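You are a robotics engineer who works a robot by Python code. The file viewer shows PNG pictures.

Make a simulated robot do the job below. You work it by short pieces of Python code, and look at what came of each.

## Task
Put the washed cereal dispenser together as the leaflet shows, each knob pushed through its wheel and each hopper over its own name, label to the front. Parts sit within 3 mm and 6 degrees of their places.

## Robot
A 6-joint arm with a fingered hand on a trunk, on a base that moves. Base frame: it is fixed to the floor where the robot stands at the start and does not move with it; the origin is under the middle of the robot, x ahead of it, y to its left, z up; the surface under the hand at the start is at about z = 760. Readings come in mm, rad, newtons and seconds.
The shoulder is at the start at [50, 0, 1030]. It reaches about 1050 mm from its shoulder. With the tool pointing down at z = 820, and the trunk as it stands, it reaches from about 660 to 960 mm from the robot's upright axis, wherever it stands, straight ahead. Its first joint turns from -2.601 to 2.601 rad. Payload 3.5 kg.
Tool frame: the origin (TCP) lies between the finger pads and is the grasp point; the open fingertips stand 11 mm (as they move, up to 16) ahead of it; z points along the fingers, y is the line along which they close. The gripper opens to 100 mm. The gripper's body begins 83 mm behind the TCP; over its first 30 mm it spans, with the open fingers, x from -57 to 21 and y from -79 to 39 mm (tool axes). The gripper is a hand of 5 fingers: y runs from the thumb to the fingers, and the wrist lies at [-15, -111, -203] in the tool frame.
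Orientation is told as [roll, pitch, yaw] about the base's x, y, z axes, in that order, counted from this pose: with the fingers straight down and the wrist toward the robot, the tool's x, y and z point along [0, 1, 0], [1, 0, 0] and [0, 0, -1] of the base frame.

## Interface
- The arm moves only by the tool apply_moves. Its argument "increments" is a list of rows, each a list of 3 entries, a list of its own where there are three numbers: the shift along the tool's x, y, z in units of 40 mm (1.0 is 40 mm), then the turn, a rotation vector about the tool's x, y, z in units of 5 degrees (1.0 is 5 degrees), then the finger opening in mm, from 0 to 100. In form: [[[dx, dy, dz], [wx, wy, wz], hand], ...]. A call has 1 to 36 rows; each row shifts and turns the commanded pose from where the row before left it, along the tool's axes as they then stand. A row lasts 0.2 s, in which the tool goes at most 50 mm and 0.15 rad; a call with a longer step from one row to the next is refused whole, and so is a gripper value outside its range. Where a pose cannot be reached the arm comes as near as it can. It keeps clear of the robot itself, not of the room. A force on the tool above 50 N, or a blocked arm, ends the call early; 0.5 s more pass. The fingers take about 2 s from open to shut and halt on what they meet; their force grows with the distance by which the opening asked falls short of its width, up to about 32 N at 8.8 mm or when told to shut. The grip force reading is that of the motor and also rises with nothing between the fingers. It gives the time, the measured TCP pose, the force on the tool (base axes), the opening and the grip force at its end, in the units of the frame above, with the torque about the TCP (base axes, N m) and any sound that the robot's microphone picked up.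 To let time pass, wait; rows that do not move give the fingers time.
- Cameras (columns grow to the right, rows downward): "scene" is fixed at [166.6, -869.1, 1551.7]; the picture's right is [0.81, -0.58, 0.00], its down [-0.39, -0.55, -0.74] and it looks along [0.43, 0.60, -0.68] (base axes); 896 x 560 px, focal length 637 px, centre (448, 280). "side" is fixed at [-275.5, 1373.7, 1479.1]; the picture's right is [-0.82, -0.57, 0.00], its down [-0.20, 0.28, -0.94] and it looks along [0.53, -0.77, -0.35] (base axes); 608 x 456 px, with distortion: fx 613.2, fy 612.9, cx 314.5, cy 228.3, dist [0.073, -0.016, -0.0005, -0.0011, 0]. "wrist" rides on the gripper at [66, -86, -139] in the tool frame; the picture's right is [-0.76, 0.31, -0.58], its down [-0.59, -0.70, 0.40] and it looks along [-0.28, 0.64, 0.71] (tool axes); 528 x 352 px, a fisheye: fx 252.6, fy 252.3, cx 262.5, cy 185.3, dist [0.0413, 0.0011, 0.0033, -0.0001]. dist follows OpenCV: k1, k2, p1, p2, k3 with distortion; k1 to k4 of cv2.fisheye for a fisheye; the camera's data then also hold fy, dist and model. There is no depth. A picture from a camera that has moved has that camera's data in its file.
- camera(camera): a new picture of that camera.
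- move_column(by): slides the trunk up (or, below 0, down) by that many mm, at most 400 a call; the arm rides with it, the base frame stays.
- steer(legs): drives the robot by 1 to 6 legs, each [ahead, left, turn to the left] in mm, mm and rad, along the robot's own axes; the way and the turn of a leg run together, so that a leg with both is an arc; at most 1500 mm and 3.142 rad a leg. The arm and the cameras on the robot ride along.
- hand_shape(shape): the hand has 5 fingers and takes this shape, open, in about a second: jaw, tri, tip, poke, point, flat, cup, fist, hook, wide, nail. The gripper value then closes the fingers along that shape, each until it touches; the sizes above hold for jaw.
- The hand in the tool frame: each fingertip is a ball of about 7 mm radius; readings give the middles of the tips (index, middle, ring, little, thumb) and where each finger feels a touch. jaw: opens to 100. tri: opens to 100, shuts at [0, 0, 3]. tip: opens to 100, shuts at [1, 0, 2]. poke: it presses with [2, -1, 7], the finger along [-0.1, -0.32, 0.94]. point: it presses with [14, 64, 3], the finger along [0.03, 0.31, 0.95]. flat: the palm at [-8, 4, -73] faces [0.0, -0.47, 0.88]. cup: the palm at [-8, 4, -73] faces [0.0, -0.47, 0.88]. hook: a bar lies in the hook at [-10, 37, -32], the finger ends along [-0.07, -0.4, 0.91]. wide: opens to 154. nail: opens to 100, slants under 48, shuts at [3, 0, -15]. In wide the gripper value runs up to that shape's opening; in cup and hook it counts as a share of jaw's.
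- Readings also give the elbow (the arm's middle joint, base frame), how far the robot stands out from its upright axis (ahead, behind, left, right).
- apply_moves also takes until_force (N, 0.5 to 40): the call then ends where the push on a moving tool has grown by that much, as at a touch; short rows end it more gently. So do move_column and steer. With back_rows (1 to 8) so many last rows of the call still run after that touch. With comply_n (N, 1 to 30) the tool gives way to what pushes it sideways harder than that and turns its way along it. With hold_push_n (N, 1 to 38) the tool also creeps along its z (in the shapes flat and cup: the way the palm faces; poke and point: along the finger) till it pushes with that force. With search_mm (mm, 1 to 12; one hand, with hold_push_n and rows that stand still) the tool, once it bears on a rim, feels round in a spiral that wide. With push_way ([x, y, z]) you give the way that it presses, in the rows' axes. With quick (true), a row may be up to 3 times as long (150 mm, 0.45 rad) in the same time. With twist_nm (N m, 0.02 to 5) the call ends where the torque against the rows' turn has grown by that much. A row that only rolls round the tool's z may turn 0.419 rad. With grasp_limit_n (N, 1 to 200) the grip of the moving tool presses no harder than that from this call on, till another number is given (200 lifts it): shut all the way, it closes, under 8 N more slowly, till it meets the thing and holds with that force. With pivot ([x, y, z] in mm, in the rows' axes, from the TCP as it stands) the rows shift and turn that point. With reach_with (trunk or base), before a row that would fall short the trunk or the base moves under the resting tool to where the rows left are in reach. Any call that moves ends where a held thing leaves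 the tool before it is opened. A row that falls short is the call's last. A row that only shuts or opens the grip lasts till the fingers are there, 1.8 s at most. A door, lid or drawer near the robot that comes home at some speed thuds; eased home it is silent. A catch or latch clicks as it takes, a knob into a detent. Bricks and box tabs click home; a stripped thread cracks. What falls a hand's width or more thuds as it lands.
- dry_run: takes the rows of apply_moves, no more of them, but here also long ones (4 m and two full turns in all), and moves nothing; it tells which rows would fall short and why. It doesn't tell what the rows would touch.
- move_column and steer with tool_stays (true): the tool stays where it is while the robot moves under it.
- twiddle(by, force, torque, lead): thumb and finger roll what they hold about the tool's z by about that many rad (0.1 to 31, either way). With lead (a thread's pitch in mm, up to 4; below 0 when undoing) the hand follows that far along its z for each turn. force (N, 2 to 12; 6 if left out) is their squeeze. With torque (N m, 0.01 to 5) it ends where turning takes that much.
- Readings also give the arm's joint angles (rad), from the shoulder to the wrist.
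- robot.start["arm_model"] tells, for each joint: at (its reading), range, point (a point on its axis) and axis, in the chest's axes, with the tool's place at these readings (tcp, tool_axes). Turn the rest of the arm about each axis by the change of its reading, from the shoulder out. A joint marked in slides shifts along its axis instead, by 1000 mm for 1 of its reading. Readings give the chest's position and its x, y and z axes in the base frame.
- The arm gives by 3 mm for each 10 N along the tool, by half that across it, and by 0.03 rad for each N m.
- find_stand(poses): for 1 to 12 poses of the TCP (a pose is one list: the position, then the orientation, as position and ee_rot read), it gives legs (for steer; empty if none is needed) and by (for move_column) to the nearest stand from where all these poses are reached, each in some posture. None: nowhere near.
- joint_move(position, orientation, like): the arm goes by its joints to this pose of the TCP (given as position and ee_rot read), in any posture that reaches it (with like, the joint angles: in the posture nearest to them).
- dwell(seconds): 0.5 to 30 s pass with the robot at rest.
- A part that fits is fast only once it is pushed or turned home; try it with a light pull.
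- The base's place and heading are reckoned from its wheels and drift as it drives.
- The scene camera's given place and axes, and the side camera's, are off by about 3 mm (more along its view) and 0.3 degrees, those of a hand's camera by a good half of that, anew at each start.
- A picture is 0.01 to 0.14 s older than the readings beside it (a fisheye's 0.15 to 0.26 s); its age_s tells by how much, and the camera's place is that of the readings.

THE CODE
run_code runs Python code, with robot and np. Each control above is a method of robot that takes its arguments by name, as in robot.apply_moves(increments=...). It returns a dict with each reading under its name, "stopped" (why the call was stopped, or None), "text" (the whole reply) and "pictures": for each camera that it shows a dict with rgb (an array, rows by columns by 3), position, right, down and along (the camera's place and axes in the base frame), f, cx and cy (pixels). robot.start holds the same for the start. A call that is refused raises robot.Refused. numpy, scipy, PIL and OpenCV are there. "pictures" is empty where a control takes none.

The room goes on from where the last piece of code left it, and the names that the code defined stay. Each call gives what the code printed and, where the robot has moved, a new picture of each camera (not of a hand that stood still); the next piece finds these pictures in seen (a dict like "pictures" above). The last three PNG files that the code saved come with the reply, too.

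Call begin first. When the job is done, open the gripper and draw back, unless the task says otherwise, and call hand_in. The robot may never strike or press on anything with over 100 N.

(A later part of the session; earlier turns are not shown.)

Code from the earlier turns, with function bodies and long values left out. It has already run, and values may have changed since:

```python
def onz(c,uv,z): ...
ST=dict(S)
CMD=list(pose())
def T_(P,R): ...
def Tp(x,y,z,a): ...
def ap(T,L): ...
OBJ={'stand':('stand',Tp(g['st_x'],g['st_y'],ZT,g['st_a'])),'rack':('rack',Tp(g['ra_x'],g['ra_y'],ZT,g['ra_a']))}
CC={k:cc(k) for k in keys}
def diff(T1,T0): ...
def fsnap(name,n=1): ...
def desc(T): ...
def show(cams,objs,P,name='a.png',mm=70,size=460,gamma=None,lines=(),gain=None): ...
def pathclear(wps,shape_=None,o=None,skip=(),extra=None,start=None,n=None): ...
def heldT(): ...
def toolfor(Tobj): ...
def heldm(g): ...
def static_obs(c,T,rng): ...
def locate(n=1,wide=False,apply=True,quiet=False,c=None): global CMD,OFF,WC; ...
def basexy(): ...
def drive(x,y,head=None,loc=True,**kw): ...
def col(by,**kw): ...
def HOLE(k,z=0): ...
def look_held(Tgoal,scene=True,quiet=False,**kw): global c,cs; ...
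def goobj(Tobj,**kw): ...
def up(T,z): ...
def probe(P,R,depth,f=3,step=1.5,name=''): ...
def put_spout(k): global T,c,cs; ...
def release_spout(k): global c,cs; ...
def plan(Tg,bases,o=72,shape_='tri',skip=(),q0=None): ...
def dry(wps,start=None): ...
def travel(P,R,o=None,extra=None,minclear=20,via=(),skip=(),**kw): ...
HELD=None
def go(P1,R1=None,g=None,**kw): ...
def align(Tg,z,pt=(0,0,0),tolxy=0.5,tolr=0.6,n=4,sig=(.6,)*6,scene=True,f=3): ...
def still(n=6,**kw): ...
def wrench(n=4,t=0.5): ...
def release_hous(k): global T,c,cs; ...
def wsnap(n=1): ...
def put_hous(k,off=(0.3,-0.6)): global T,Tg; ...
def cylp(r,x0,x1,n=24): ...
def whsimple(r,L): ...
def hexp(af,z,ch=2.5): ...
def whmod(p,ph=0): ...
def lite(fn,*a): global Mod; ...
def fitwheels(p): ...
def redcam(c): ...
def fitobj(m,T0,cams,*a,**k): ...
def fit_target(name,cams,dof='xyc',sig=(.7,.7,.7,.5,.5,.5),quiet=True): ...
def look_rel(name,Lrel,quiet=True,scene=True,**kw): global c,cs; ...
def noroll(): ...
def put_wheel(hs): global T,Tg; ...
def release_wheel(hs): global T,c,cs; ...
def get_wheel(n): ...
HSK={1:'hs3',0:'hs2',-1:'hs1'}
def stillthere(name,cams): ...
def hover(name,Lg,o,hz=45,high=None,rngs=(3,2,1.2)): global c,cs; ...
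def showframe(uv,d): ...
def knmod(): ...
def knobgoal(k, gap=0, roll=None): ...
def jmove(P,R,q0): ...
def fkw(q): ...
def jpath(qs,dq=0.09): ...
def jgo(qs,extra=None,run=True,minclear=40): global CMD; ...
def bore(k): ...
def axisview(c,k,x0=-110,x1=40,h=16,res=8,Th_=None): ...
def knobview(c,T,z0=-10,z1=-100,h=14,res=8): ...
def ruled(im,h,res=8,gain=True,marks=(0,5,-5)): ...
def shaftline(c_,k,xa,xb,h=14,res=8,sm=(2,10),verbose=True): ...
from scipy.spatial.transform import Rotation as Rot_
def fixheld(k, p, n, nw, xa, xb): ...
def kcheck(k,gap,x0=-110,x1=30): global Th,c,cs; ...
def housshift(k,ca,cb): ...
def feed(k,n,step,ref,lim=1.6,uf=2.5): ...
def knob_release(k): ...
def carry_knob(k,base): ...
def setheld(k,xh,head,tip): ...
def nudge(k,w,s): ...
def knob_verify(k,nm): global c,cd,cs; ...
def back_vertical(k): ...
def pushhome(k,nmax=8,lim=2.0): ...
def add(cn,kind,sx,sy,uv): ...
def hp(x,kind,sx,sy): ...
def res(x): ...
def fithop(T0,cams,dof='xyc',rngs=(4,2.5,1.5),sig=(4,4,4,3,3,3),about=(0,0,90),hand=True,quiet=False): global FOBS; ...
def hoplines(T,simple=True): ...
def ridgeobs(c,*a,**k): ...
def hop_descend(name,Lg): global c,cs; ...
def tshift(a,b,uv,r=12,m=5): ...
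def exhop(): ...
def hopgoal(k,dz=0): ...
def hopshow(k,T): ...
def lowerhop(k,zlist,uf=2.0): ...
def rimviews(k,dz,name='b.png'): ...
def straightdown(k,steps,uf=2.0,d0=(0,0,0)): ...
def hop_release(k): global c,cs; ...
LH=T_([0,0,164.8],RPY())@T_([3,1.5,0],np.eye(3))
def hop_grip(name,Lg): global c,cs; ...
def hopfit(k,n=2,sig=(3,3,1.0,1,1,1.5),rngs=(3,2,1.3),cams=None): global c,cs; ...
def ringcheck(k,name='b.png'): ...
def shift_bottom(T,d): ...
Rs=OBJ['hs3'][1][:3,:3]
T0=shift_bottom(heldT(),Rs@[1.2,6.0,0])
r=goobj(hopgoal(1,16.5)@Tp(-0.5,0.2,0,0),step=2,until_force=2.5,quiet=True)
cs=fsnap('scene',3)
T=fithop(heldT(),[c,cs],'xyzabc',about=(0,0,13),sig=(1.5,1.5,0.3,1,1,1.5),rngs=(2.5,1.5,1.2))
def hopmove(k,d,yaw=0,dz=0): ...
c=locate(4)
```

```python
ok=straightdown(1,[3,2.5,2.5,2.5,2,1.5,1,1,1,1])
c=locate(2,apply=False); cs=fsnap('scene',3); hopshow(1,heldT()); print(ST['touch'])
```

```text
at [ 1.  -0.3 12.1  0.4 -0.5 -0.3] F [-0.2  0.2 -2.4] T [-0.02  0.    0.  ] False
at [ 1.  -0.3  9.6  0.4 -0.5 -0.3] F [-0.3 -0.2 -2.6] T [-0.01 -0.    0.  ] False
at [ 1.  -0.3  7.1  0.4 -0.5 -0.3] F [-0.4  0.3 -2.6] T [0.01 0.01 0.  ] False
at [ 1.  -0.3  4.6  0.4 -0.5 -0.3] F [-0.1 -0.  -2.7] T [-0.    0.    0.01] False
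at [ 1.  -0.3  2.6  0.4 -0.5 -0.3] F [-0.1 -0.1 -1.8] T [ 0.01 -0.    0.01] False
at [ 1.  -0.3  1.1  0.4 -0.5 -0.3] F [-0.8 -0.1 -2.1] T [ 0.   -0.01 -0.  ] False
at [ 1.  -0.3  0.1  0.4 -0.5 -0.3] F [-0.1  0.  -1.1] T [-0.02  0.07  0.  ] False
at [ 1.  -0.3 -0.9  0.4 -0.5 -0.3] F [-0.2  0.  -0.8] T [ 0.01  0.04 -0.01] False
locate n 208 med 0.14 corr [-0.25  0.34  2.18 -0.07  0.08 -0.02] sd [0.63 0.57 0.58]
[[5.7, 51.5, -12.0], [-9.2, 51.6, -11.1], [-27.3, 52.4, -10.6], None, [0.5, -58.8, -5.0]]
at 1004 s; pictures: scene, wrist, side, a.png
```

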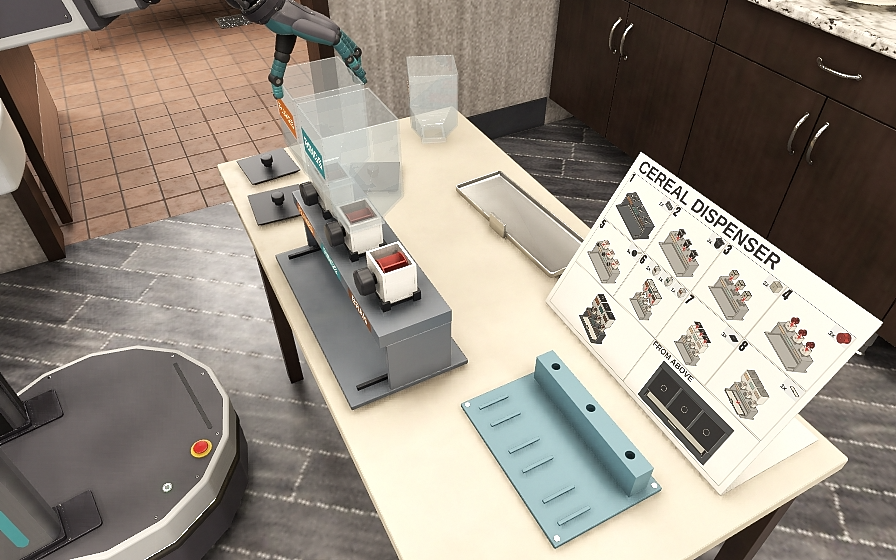

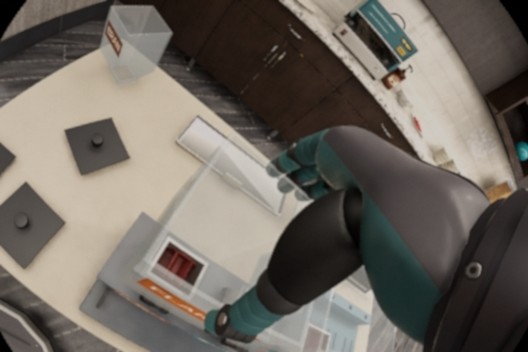

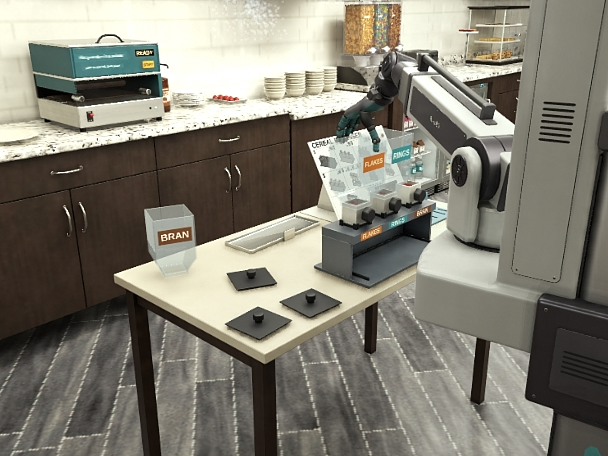

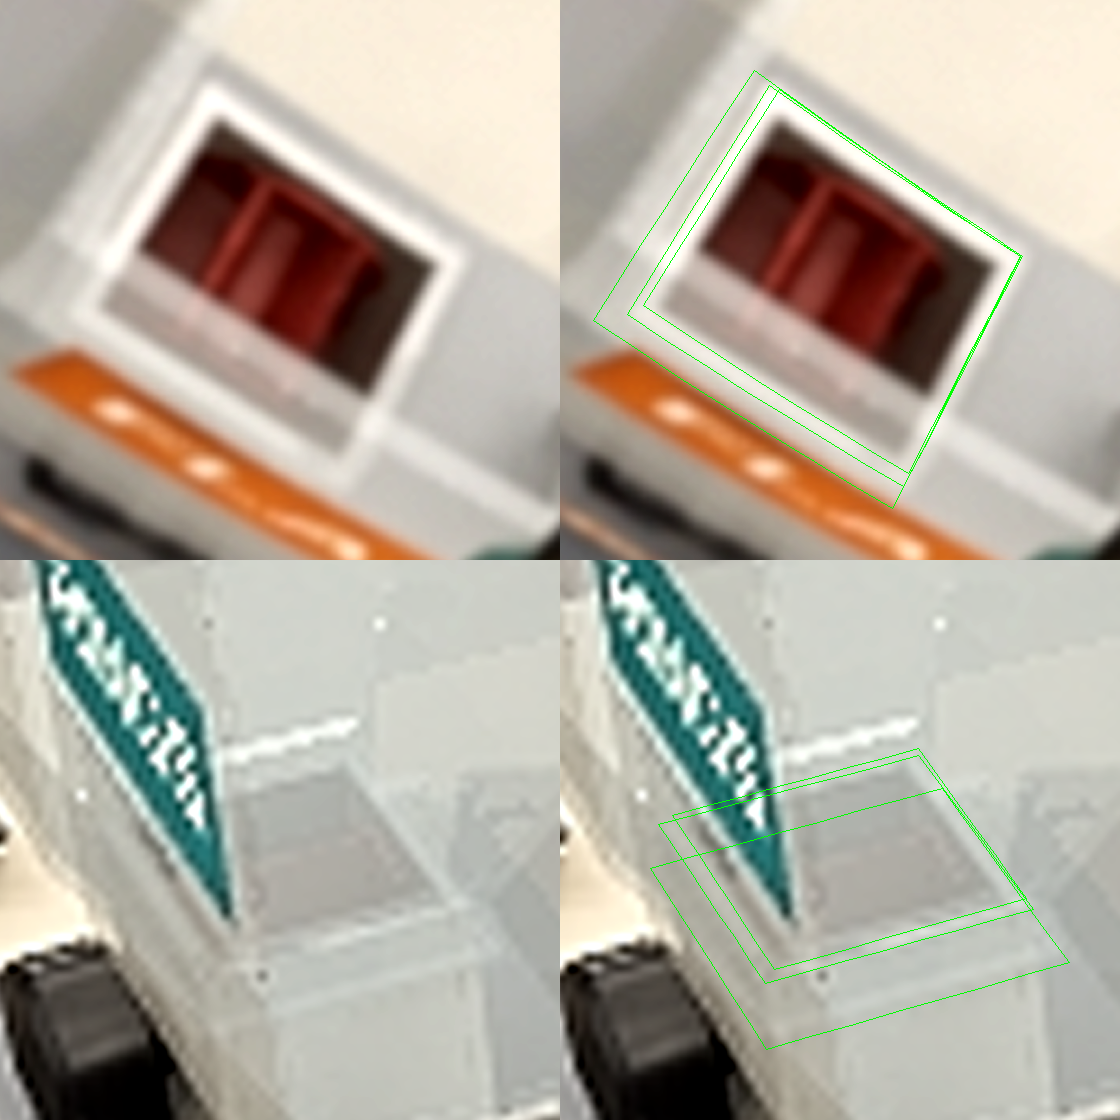

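```python
for i in range(3):
    go(CMD[0]+[0,0,-0.7],step=1,quiet=True); F=wrench(); print(F)
    if F[0][2]>0.8: break
T=hop_release(1)
```

```text
(array([0.45, 0.57, 1.52]), array([ 0.01,  0.05, -0.01]))
stop None | p [538.2, -18.6, 1124.8] rpy [-0.8 -0.9 -6.5] | F [1.3, -0.6, -0.7] T [-0.01, -0.04, -0.01] | open 129.5 gf 0.0 | q [0.726, 1.796, 0.0, 0.044, 0.358, -1.241, -0.616] | t 1009.9
   tips [[6.2, 70.9, -10.1], [-11.5, 71.7, -5.7], [-26.4, 71.7, -8.9], [-44.1, 67.1, -31.3], [0.2, -74.4, -4.6]]
None
locate n 230 med 0.17 corr [-0.24  0.65 -0.07 -0.07 -0.01 -0.02] sd [0.72 0.63 0.58]
hop d [-0.69  0.4   1.13  0.31  0.04  0.17] sd [0.21 0.24 0.21 0.09 0.08 0.18] [('wrist', 135, 0.17), ('scene', 81, 0.22)]
in goal frame [-0.76  0.37  1.13  0.3   0.08  0.17]
at 1013 s; pictures: scene, wrist, side, a.png
```

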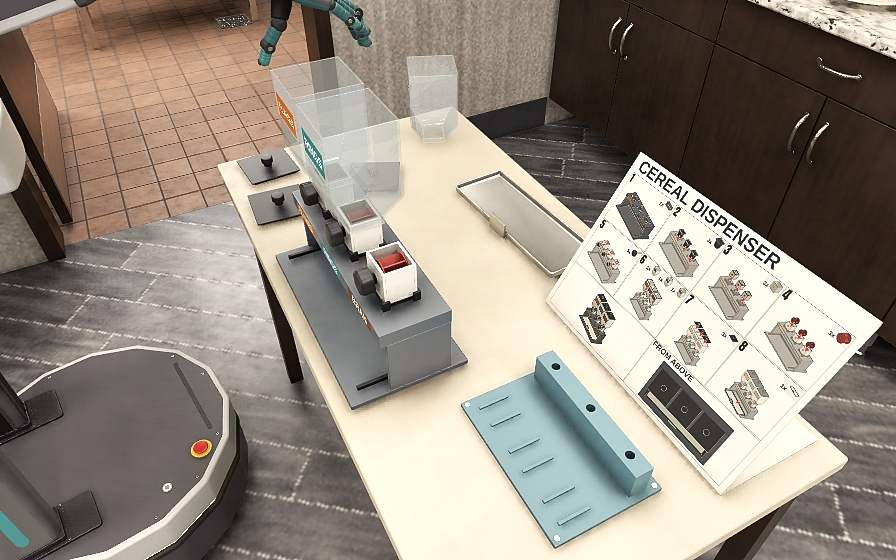

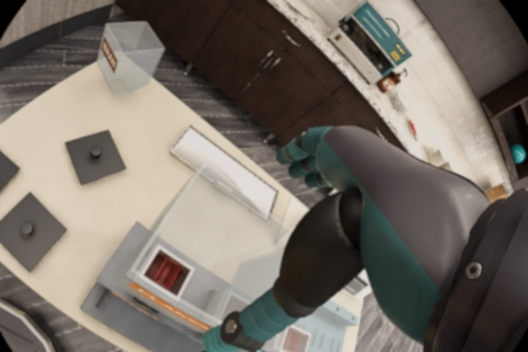

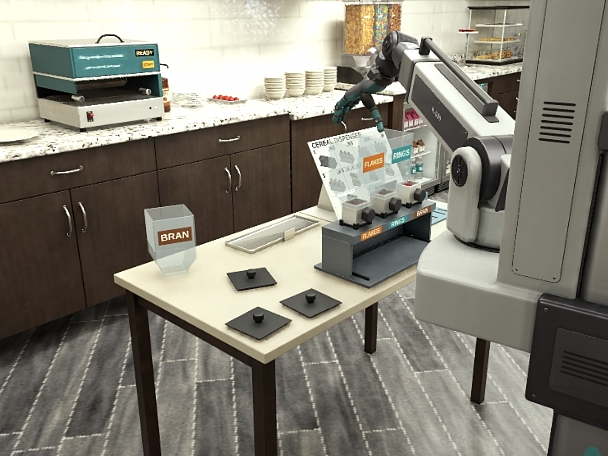

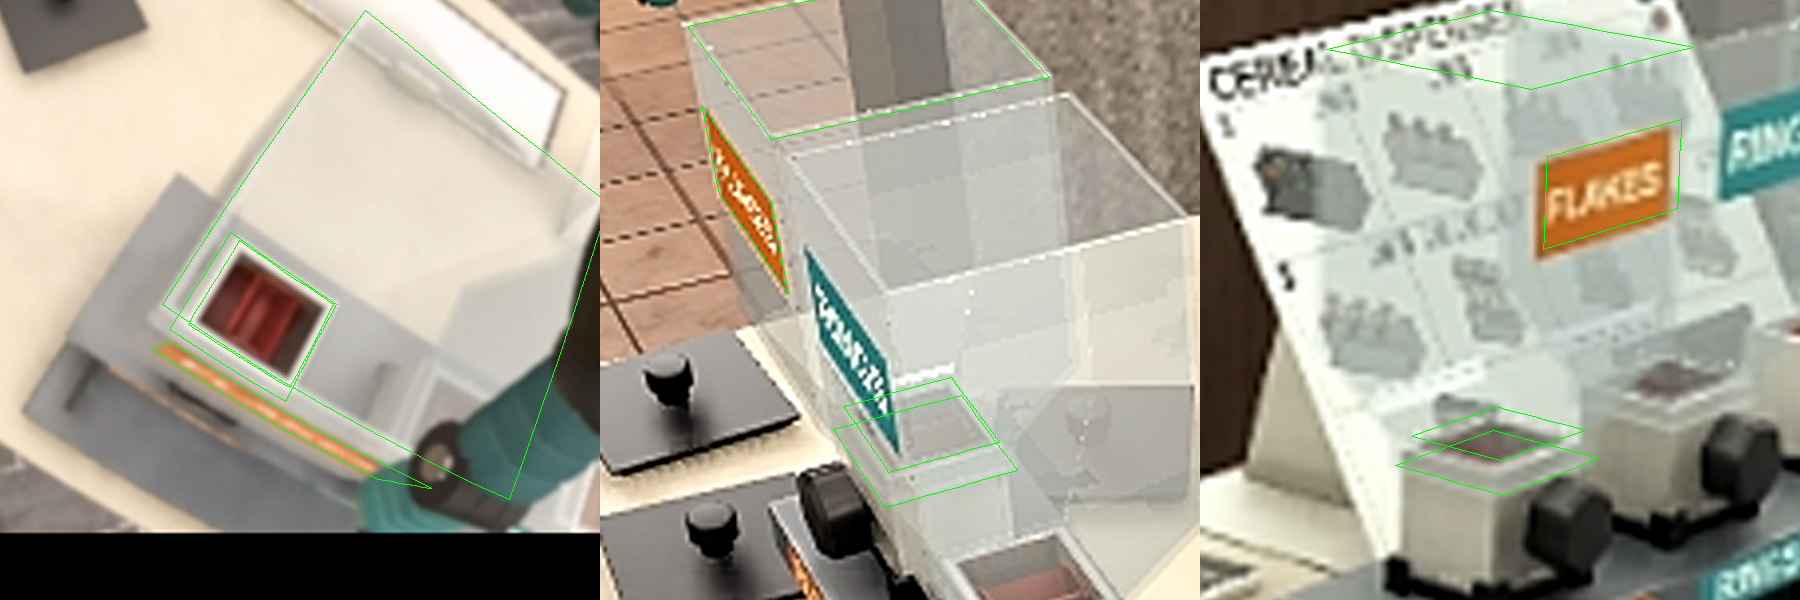

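```python
OBJ['hopf']=('hop',hopgoal(1)@Tp(-0.3,0.3,0,0))
T=fithop(OBJ['hopb'][1],[CC[n_] for n_ in('br2','br3','sc_k')],'xyc',hand=False); print(desc(T)); OBJ['hopb']=('hop',T)
Tg=T@LH; Pg,R=Tg[:3,3],Tg[:3,:3]
plan(Tg,[(50,330)],o=130,shape_='wide',skip=['hopb'])
travel(np.array([720,300,1150.]),R,o=130,via=[(CMD[0]+[0,0,30],CMD[1]),(np.array([640,200,1205.]),CMD[1])],minclear=25)
drive(50,330)
travel(Pg+[0,0,65],R,o=130,via=[(Pg+[-30,10,130],R)],minclear=25)
c=locate(2); cs=fsnap('scene',3); T=fithop(OBJ['hopb'][1],[c,cs],'xyc',rngs=(6,4,2.5,1.5)); OBJ['hopb']=('hop',T); print(desc(T))
show([c,cs],[],ap(T,[0,0,110]),'a.png',mm=120,size=650,lines=hoplines(T),gain=True)
```

```text
hop d [-1.2   0.16  0.    0.    0.    0.72] sd [0.19 0.2  0.25] [('wrist', 88, 0.32), ('wrist', 39, 0.66), ('wrist', 70, 0.35), ('wrist', 54, 0.21), ('scene', 42, 0.21)]
[951.06 288.49 760.45   0.     0.   -30.02]
(50, 330) [-0.    1.46  0.    0.27 -0.39 -0.93  0.68] True [(136.5, 'hopf', [-247, -509, -252]), (153.8, 'table', [6, 72, 4])]
stop None | p [777.3, 305.7, 1150.9] rpy [ -0.3  -0.2 -29.5] | F [0.5, -0.7, 0.0] T [0.0, 0.02, 0.02] | open 129.4 gf 0.0 | q [-0.021, 1.815, 0.0, 0.115, -0.344, -1.264, 0.567] | t 1018.0
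   base [ 50.72 329.62   1.15]
locate n 123 med 0.16 corr [ 0.13  2.98 -0.77  0.12  0.   -0.17] sd [1.16 1.03 0.62]
   OFF [ 3.41 12.44  0.    0.    0.   -0.29] base [ 51.05 335.3    0.95]
locate n 35 med 0.12 corr [ 1.72  1.72  0.43 -0.2  -0.05  0.25] sd [0.8  0.61 0.69]
hop d [ 0.73  1.08  0.    0.    0.   -0.15] sd [0.12 0.11 0.2 ] [('wrist', 149, 0.24), ('scene', 43, 0.38)]
[951.79 289.57 760.45   0.     0.   -30.17]
at 1021 s; pictures: scene, wrist, side, a.png
```

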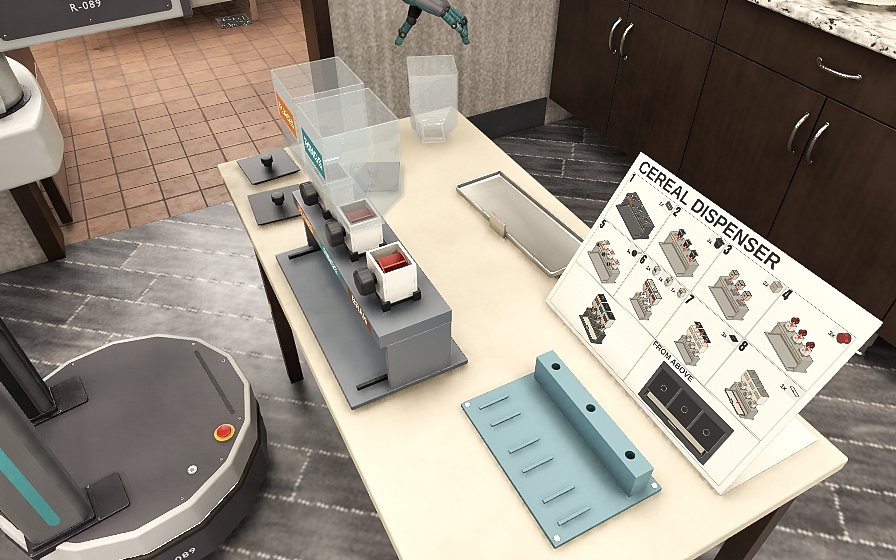

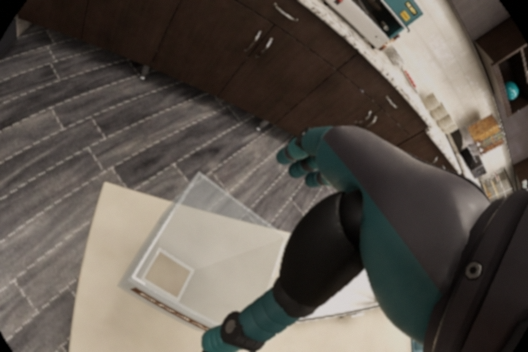

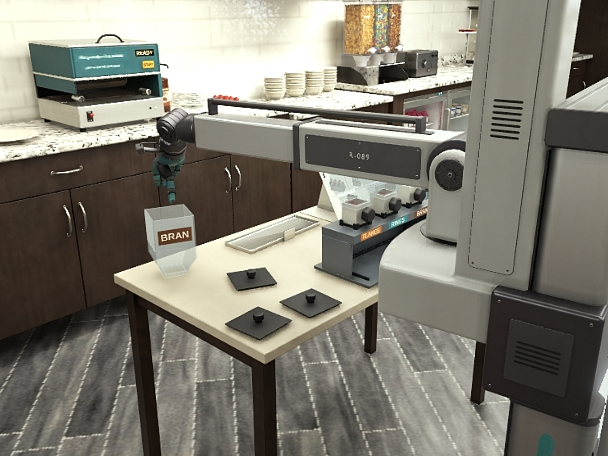

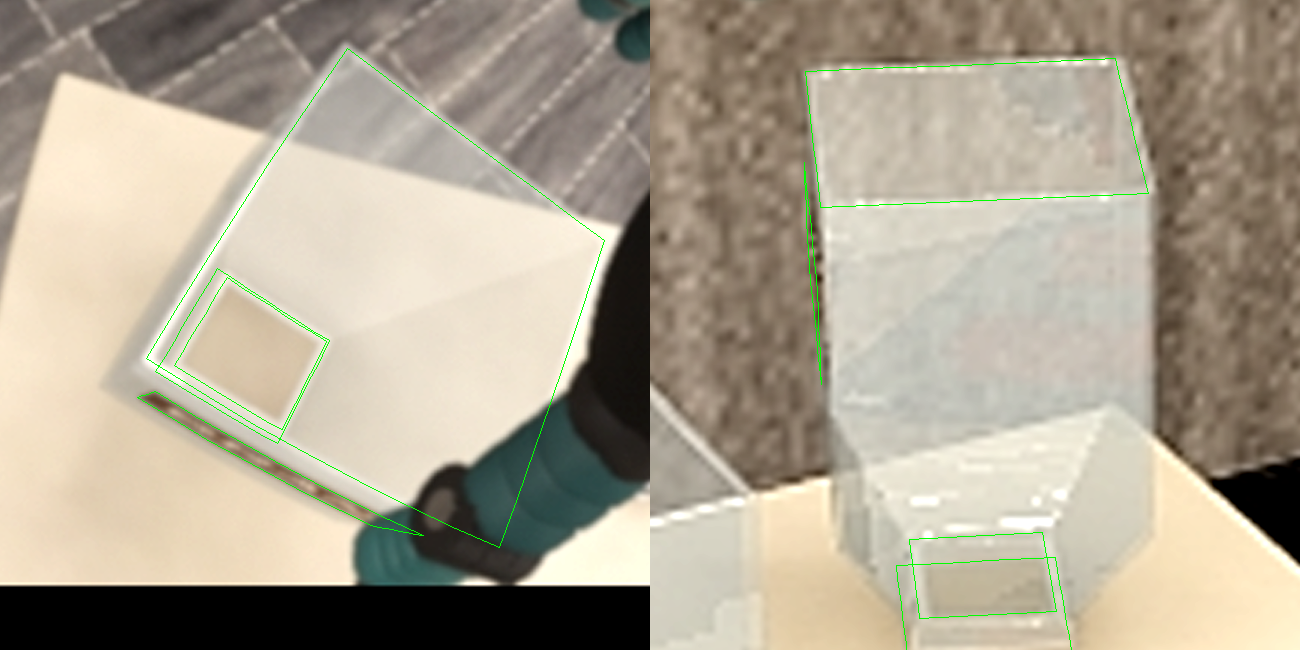

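```python
ok=hop_descend('hopb',LH); print(ok, ST.get('touch'))
assert ok and not ST.get('touch')
T=fithop(OBJ['hopb'][1],[c],'xyc'); OBJ['hopb']=('hop',T)
hop_grip('hopb',LH)
```

```text
clear (143.6, 'hopf', [-245, -508, -233], array([955., 291., 957.]))
locate n 33 med 0.12 corr [-0.3  -1.03  0.38  0.08  0.01 -0.03] sd [0.79 0.55 0.68]
hop d [-0.01  0.1   0.    0.    0.    0.49] sd [0.11 0.09 0.16] [('wrist', 167, 0.27), ('scene', 39, 0.39)]
tool err [-0.27 -1.15 32.38  0.08  0.01 -0.51]
clear (138.9, 'hopf', [-241, -511, -252], array([955., 292., 925.]))
locate n 32 med 0.13 corr [ 0.07  0.49 -0.81  0.05  0.04  0.03] sd [0.77 0.49 0.68]
hop d [ 0.27 -0.15  0.    0.    0.   -0.19] sd [0.11 0.09 0.15] [('wrist', 154, 0.26), ('scene', 33, 0.41)]
tool err [-0.21  0.65 -0.81  0.05  0.04  0.22]
True None
hop d [-0.04  0.03  0.    0.    0.   -0.03] sd [0.11 0.09 0.16] [('wrist', 154, 0.27)]
stop None | p [949.9, 284.3, 926.9] rpy [  0.1  -0.1 -30. ] | F [-0.1, -0.9, 4.7] T [0.06, 0.05, 0.01] | open 110.2 gf 14.7 | q [0.019, 1.466, 0.0, 0.274, -0.386, -0.923, 0.674] | t 1028.8
    touch: [[6.6, 52.0, -13.0], [-11.3, 50.9, 0.5], [-27.8, 50.7, -12.6], -, [1.8, -57.4, -3.1]]
   tips [[6.4, 59.1, -2.6], [-11.6, 57.0, 1.7], [-28.3, 59.7, -1.0], [-42.5, 53.9, -21.3], [2.2, -63.6, -0.1]]
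stop None | p [950.0, 283.2, 940.6] rpy [  0.    0.1 -30. ] | F [0.4, 0.2, -1.6] T [0.02, -0.02, -0.02] | open 107.8 gf 14.9 | q [0.019, 1.484, 0.0, 0.274, -0.38, -0.942, 0.665] | t 1030.0
    touch: [[7.2, 51.6, -12.5], [-10.6, 52.4, 0.7], [-28.1, 51.5, -10.5], -, [1.0, -58.1, -3.7]]
    err [-0.23 -0.57  0.35  0.03  0.05 -0.37]
(array([-0.12,  0.55, -2.55]), array([-0.  ,  0.  ,  0.01]))
locate n 31 med 0.12 corr [-0.03 -0.51 -0.29  0.01  0.02 -0.24] sd [0.79 0.52 0.68]
hop d [ 0.35  1.33  0.84  0.94 -0.53 -1.88] sd [0.12 0.12 0.35 0.08 0.09 0.16] [('wrist', 141, 0.21), ('scene', 31, 0.47)]
[953.85 293.11 772.53   1.08   0.06 -32.02]
[[ -0.03   1.    -0.02   1.46]
 [  1.     0.03  -0.    -1.85]
 [  0.    -0.02  -1.   167.43]
 [  0.     0.     0.     1.  ]]
at 1033 s; pictures: scene, wrist, side, a.png
```

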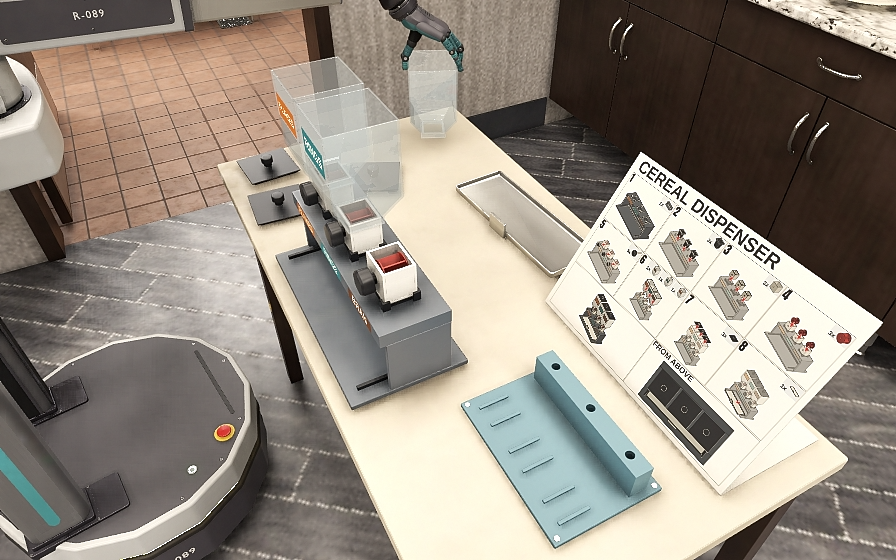

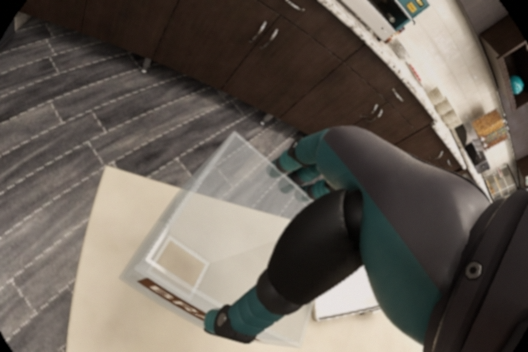

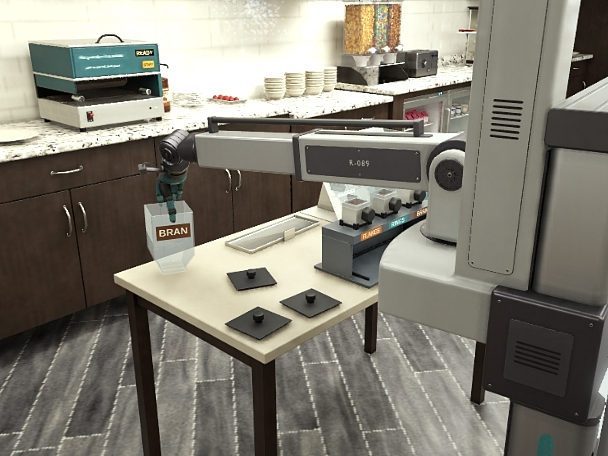

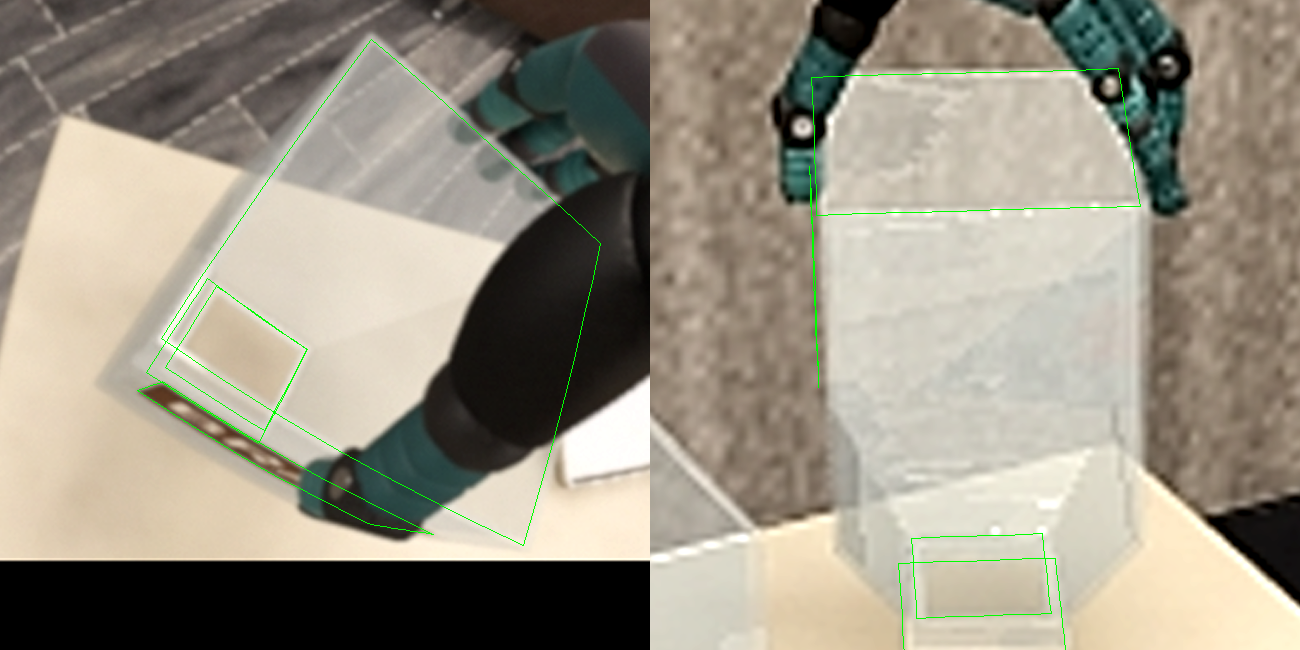

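```python
exh=exhop()
P,R=toolfor(hopgoal(-1,42)); zc=P[2]
via=[(CMD[0]+[0,0,60],CMD[1]),(np.array([850,310,1100]),CMD[1]),(np.array([705,320,zc]),R)]
print(pathclear(via,o=110,extra=exh,skip=['table']))
for Pv,Rv in via:
    r=go(Pv,Rv,step=14,quiet=True); print([t and t[2] for t in r['touch']])
r=drive(-345,335,loc=False,until_force=15); assert not r['stopped'] and 'touch' in r
print(desc(T_(*CMD)))
print(pathclear([(CMD[0]+[0,-640,0],CMD[1])],o=110,extra=exh,skip=['table']))
```

```text
(100.4, 'li3', [-40, -45, 103], array([955., 291., 940.]))
[-12.6, 0.8, -11.6, None, -2.6]
[-11.6, 1.1, -10.7, None, -2.6]
[-12.4, 0.9, -11.3, None, -1.6]
stop None | p [306.0, 309.2, 1167.3] rpy [-0.9 -0.2 -6.2] | F [-1.2, -0.7, -2.5] T [-0.03, -0.01, 0.02] | open 108.5 gf 15.1 | q [0.049, 1.888, 0.0, 0.038, -0.061, -1.243, 0.072] | t 1047.6
    touch: [[7.3, 52.8, -12.1], [-10.4, 50.9, 0.5], [-27.4, 51.5, -11.3], -, [1.4, -58.1, -1.8]]
   base [-344.61  336.35    0.83]
[ 310.73  319.5  1167.3   179.83    0.92   83.53]
(56.0, 'hopr', [41, 42, 102], array([ 311., -238., 1167.]))
at 1048 s; pictures: scene, wrist, side
```

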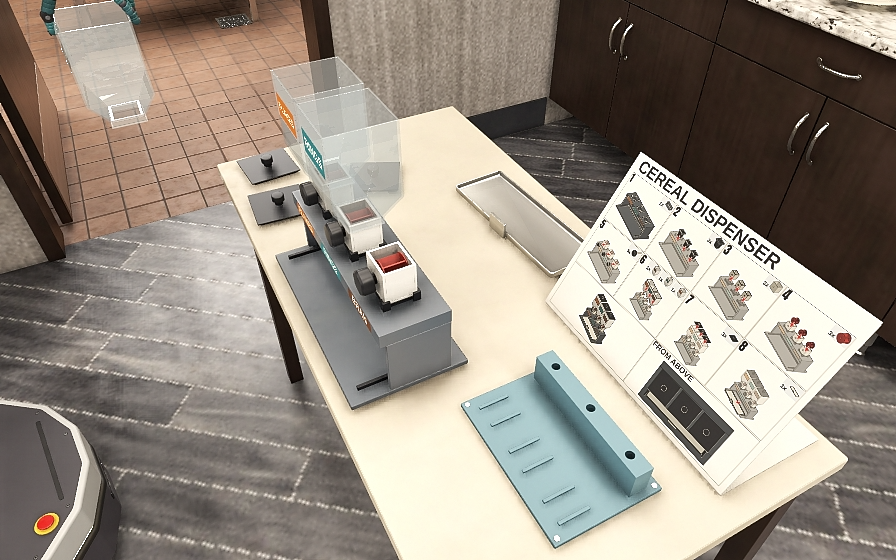

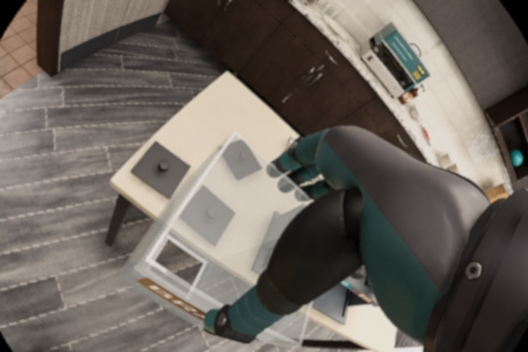

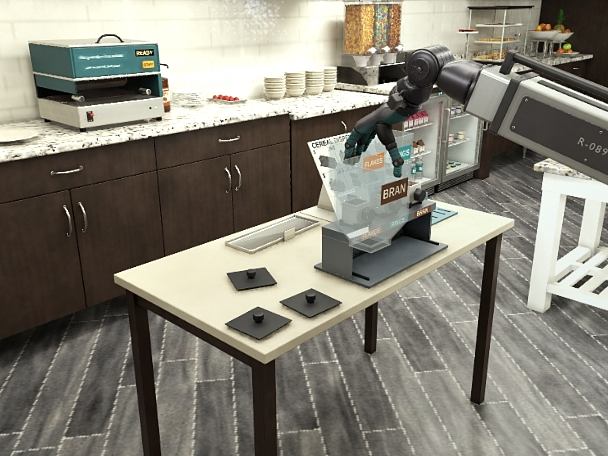

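```python
cd=fsnap('side')
print(onz(cd,(538,312),0), onz(cd,(607,305),0))
pc=onz(cd,(538,312),0); assert pc[1]<-900
r=drive(-345,-300,loc=False,until_force=15); assert not r['stopped'] and 'touch' in r
c=locate(wide=True); print(desc(T_(*CMD)),basexy())
b=basexy(); print(pathclear([(CMD[0]+[-160-b[0],0,0],CMD[1])],o=110,extra=exh,skip=['table']))
```

```text
[  374.8  -1564.94     0.  ] [  111.54 -1848.55     0.  ]
stop None | p [310.7, -320.2, 1167.4] rpy [-0.8 -0.2 -5.8] | F [-0.1, 0.0, -1.6] T [-0.03, -0.04, 0.01] | open 107.2 gf 14.6 | q [0.049, 1.888, 0.0, 0.038, -0.061, -1.243, 0.072] | t 1060.7
    touch: [[6.6, 51.6, -10.7], [-9.6, 51.8, 0.6], [-27.5, 51.1, -10.5], -, [1.3, -57.6, -3.5]]
   base [-340.68 -297.47    1.13]
locate n 136 med 0.16 corr [-1.89 -8.88 -0.38 -0.01  0.09  0.05] sd [0.93 0.75 0.63]
[ 311.09 -318.8  1167.02  179.92    0.82   83.99] [-342.69 -306.88    1.19]
(28.8, 'hs1', [26, -21, 157], array([ 494., -319., 1167.]))
at 1061 s; pictures: scene, wrist, side
```

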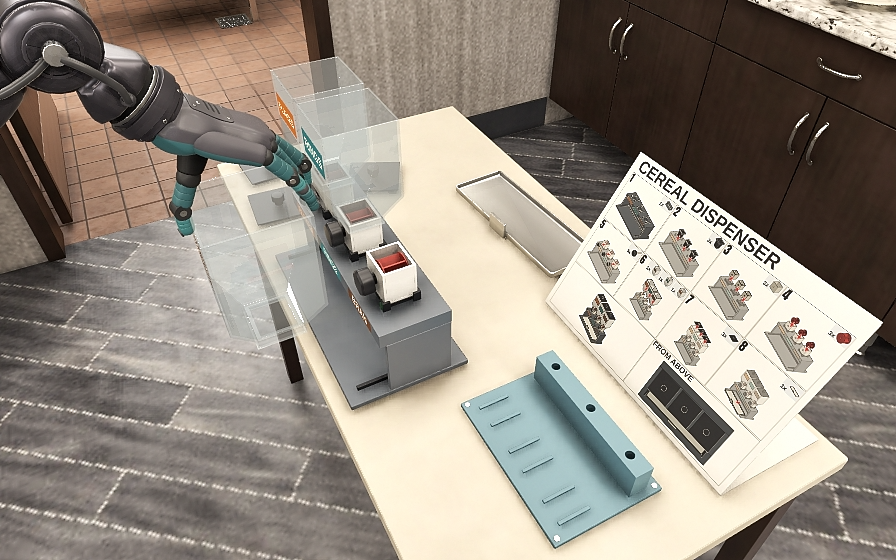

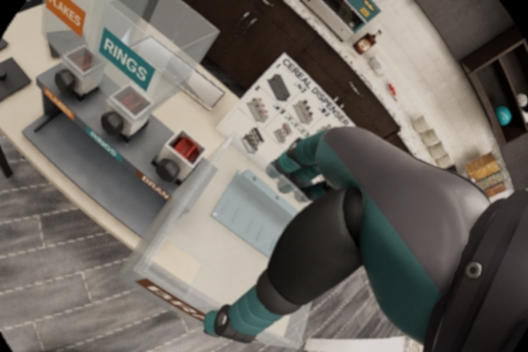

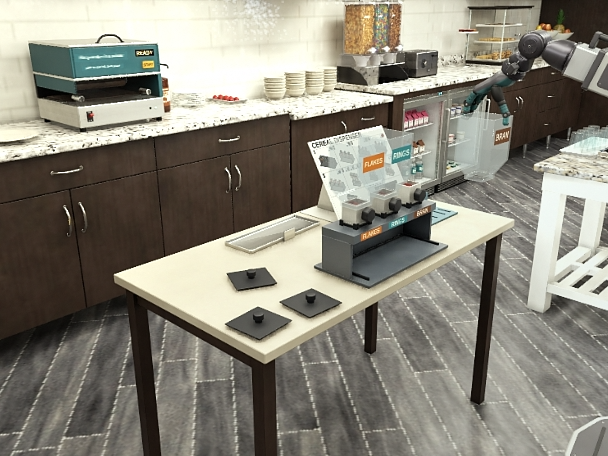

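```python
T=fithop(heldT(),[c,fsnap('scene',3)],'xyzabc',about=(0,0,166),sig=(3,3,1,1.5,1.5,2),rngs=(6,4,2.5,1.5)); print(diff(T,heldT())); HELD[2]=np.linalg.inv(T_(*CMD))@T
exh=exhop()
P,R=toolfor(hopgoal(-1,42)@Tp(0,-15,0,0))
via=[(np.array([490,-320,P[2]]),R)]
print(pathclear(via+[(P,R)],o=110,extra=exh,skip=['table']))
for Pv,Rv in via+[(P,R)]:
    r=go(Pv,Rv,step=12,quiet=True); print([t and t[2] for t in r['touch']])
T=hopfit(-1,rngs=(5,3,2,1.3))
show([c,cs],[OBJ['hs1']],ap(T,[0,0,70]),'a.png',mm=120,size=800,lines=hoplines(T),gain=True)
```

```text
hop d [1.3  0.29 1.75 0.76 1.35 0.06] sd [0.23 0.1  0.21 0.12 0.12 0.23] [('wrist', 66, 0.18), ('scene', 85, 0.4)]
[-2.61  2.49  1.81  0.76  1.35  0.06]
(24.3, 'hopr', [41, 41, 71], array([ 503., -274., 1165.]))
[-11.3, 1.2, -9.7, None, -3.8]
[-11.6, 0.8, -10.1, None, -3.2]
locate n 93 med 0.11 corr [ 0.92  0.58 -0.51  0.05 -0.22  0.21] sd [0.65 0.79 0.61]
hop d [-0.28  1.79  0.12  0.41 -0.7   0.72] sd [0.23 0.29 0.23 0.1  0.08 0.16] [('wrist', 106, 0.18), ('scene', 81, 0.15), ('scene', 41, 0.19)]
hopper in goal frame [  1.08 -12.22  41.61   0.58  -0.86   0.93] in tool [  5.5  -5.  165.4] touch [[7.1, 51.7, -10.7], [-9.9, 51.5, 0.8], [-26.7, 51.4, -10.0], None, [0.8, -57.9, -3.5]]
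at 1066 s; pictures: scene, wrist, side, a.png
```

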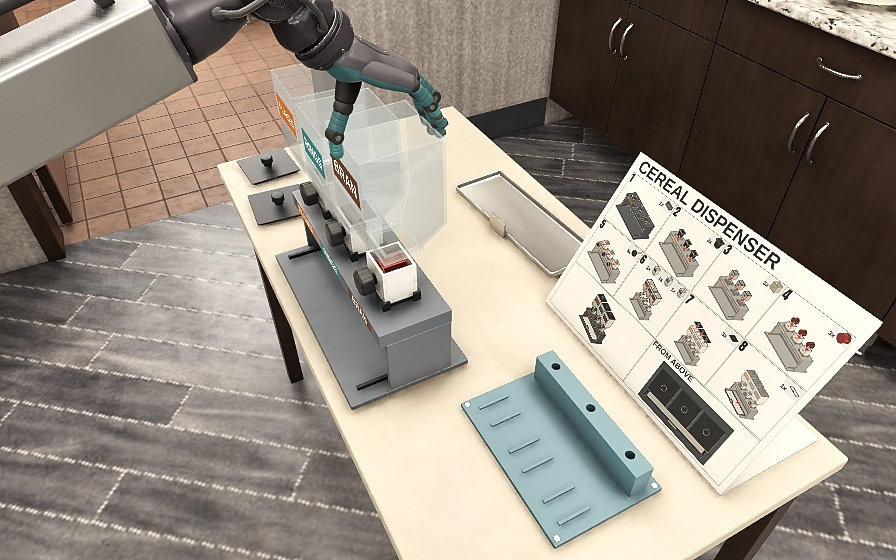

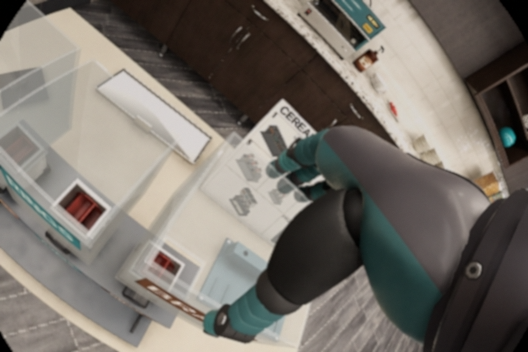

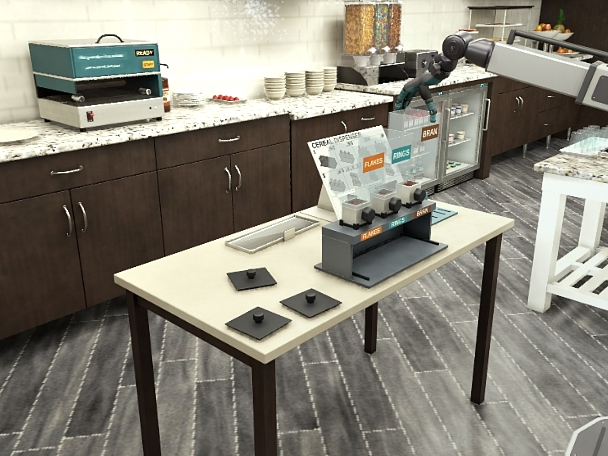

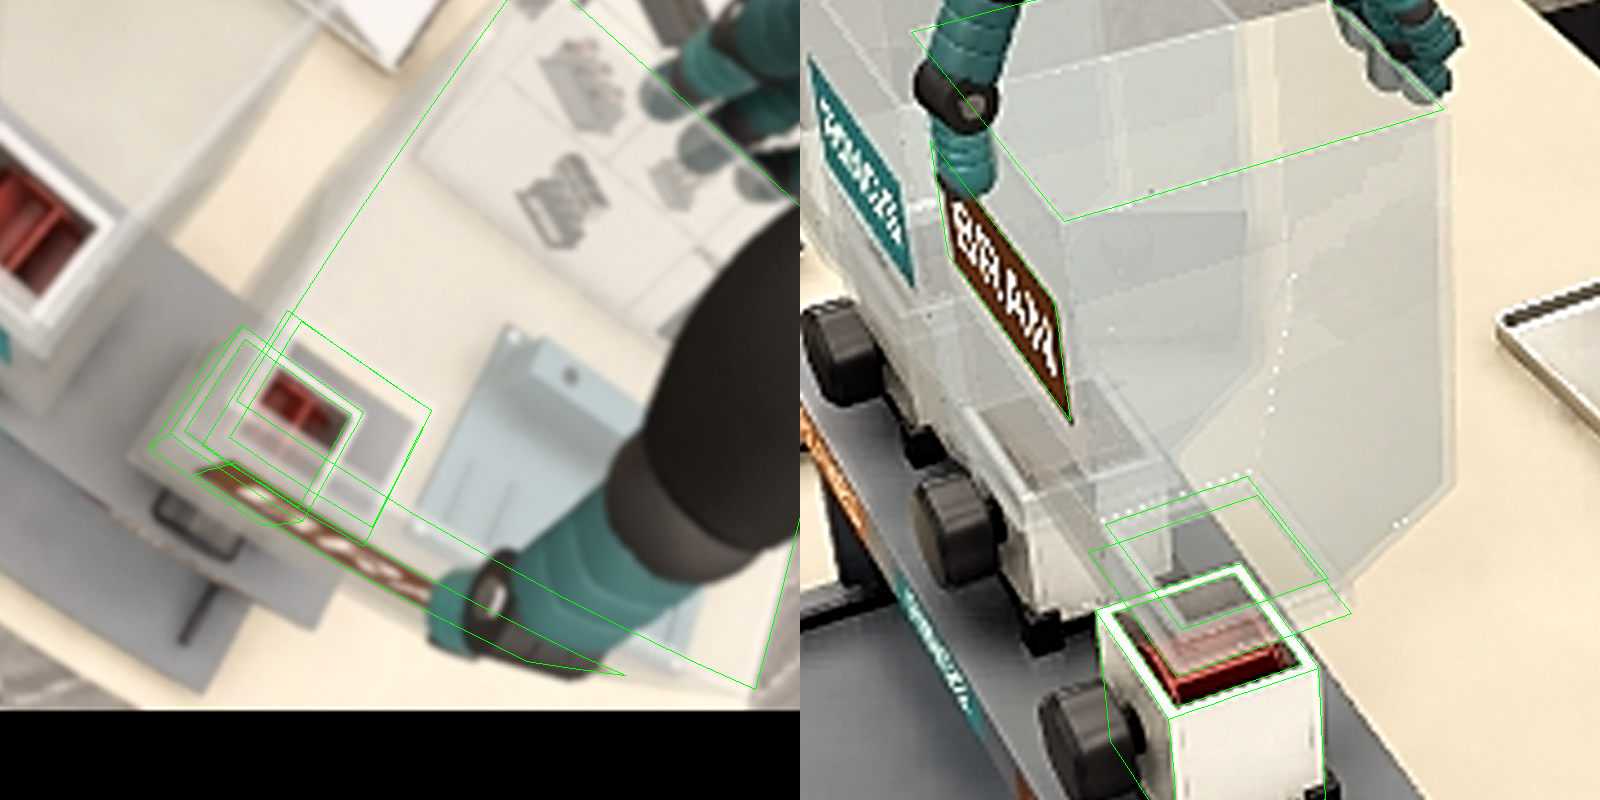

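```python
HELD[2][2,3]+=0.6
r=goobj(hopgoal(-1,26),step=5,until_force=2.5,quiet=True); print(r['stopped'])
r=goobj(hopgoal(-1,17),step=3,until_force=2.5,quiet=True); print(r['stopped'])
T=hopfit(-1,n=4,sig=(1.5,1.5,0.3,1,1,1.5),rngs=(2.5,1.5,1.2)); ringcheck(-1); hopshow(-1,T)
```

```text
None
None
locate n 83 med 0.1 corr [ 0.17 -0.38  1.13 -0.15  0.03  0.01] sd [0.63 0.82 0.6 ]
hop d [ 0.4   1.03  0.26  0.41 -0.18 -0.28] sd [0.35 0.25 0.19 0.09 0.12 0.16] [('wrist', 92, 0.17), ('scene', 72, 0.32), ('scene', 39, 0.19)]
hopper in goal frame [ 0.46  0.39 18.39  0.28 -0.11 -0.27] in tool [  6.6  -4.7 165.7] touch [[6.7, 51.1, -11.4], [-9.7, 50.5, 1.0], [-26.7, 51.1, -10.5], None, [0.6, -58.2, -4.8]]
plane 0 far [(32.0, 0.13), (23.7, 0.52)] right [(-28.7, 0.51), (-35.3, 0.2)]
plane 21.4 far [(24.2, 0.14)] right [(-22.0, 0.52), (-28.2, 0.22)]
model [ 0.46  0.39 18.39  0.28 -0.11 -0.27]
at 1070 s; pictures: scene, wrist, side, b.png, a.png
```

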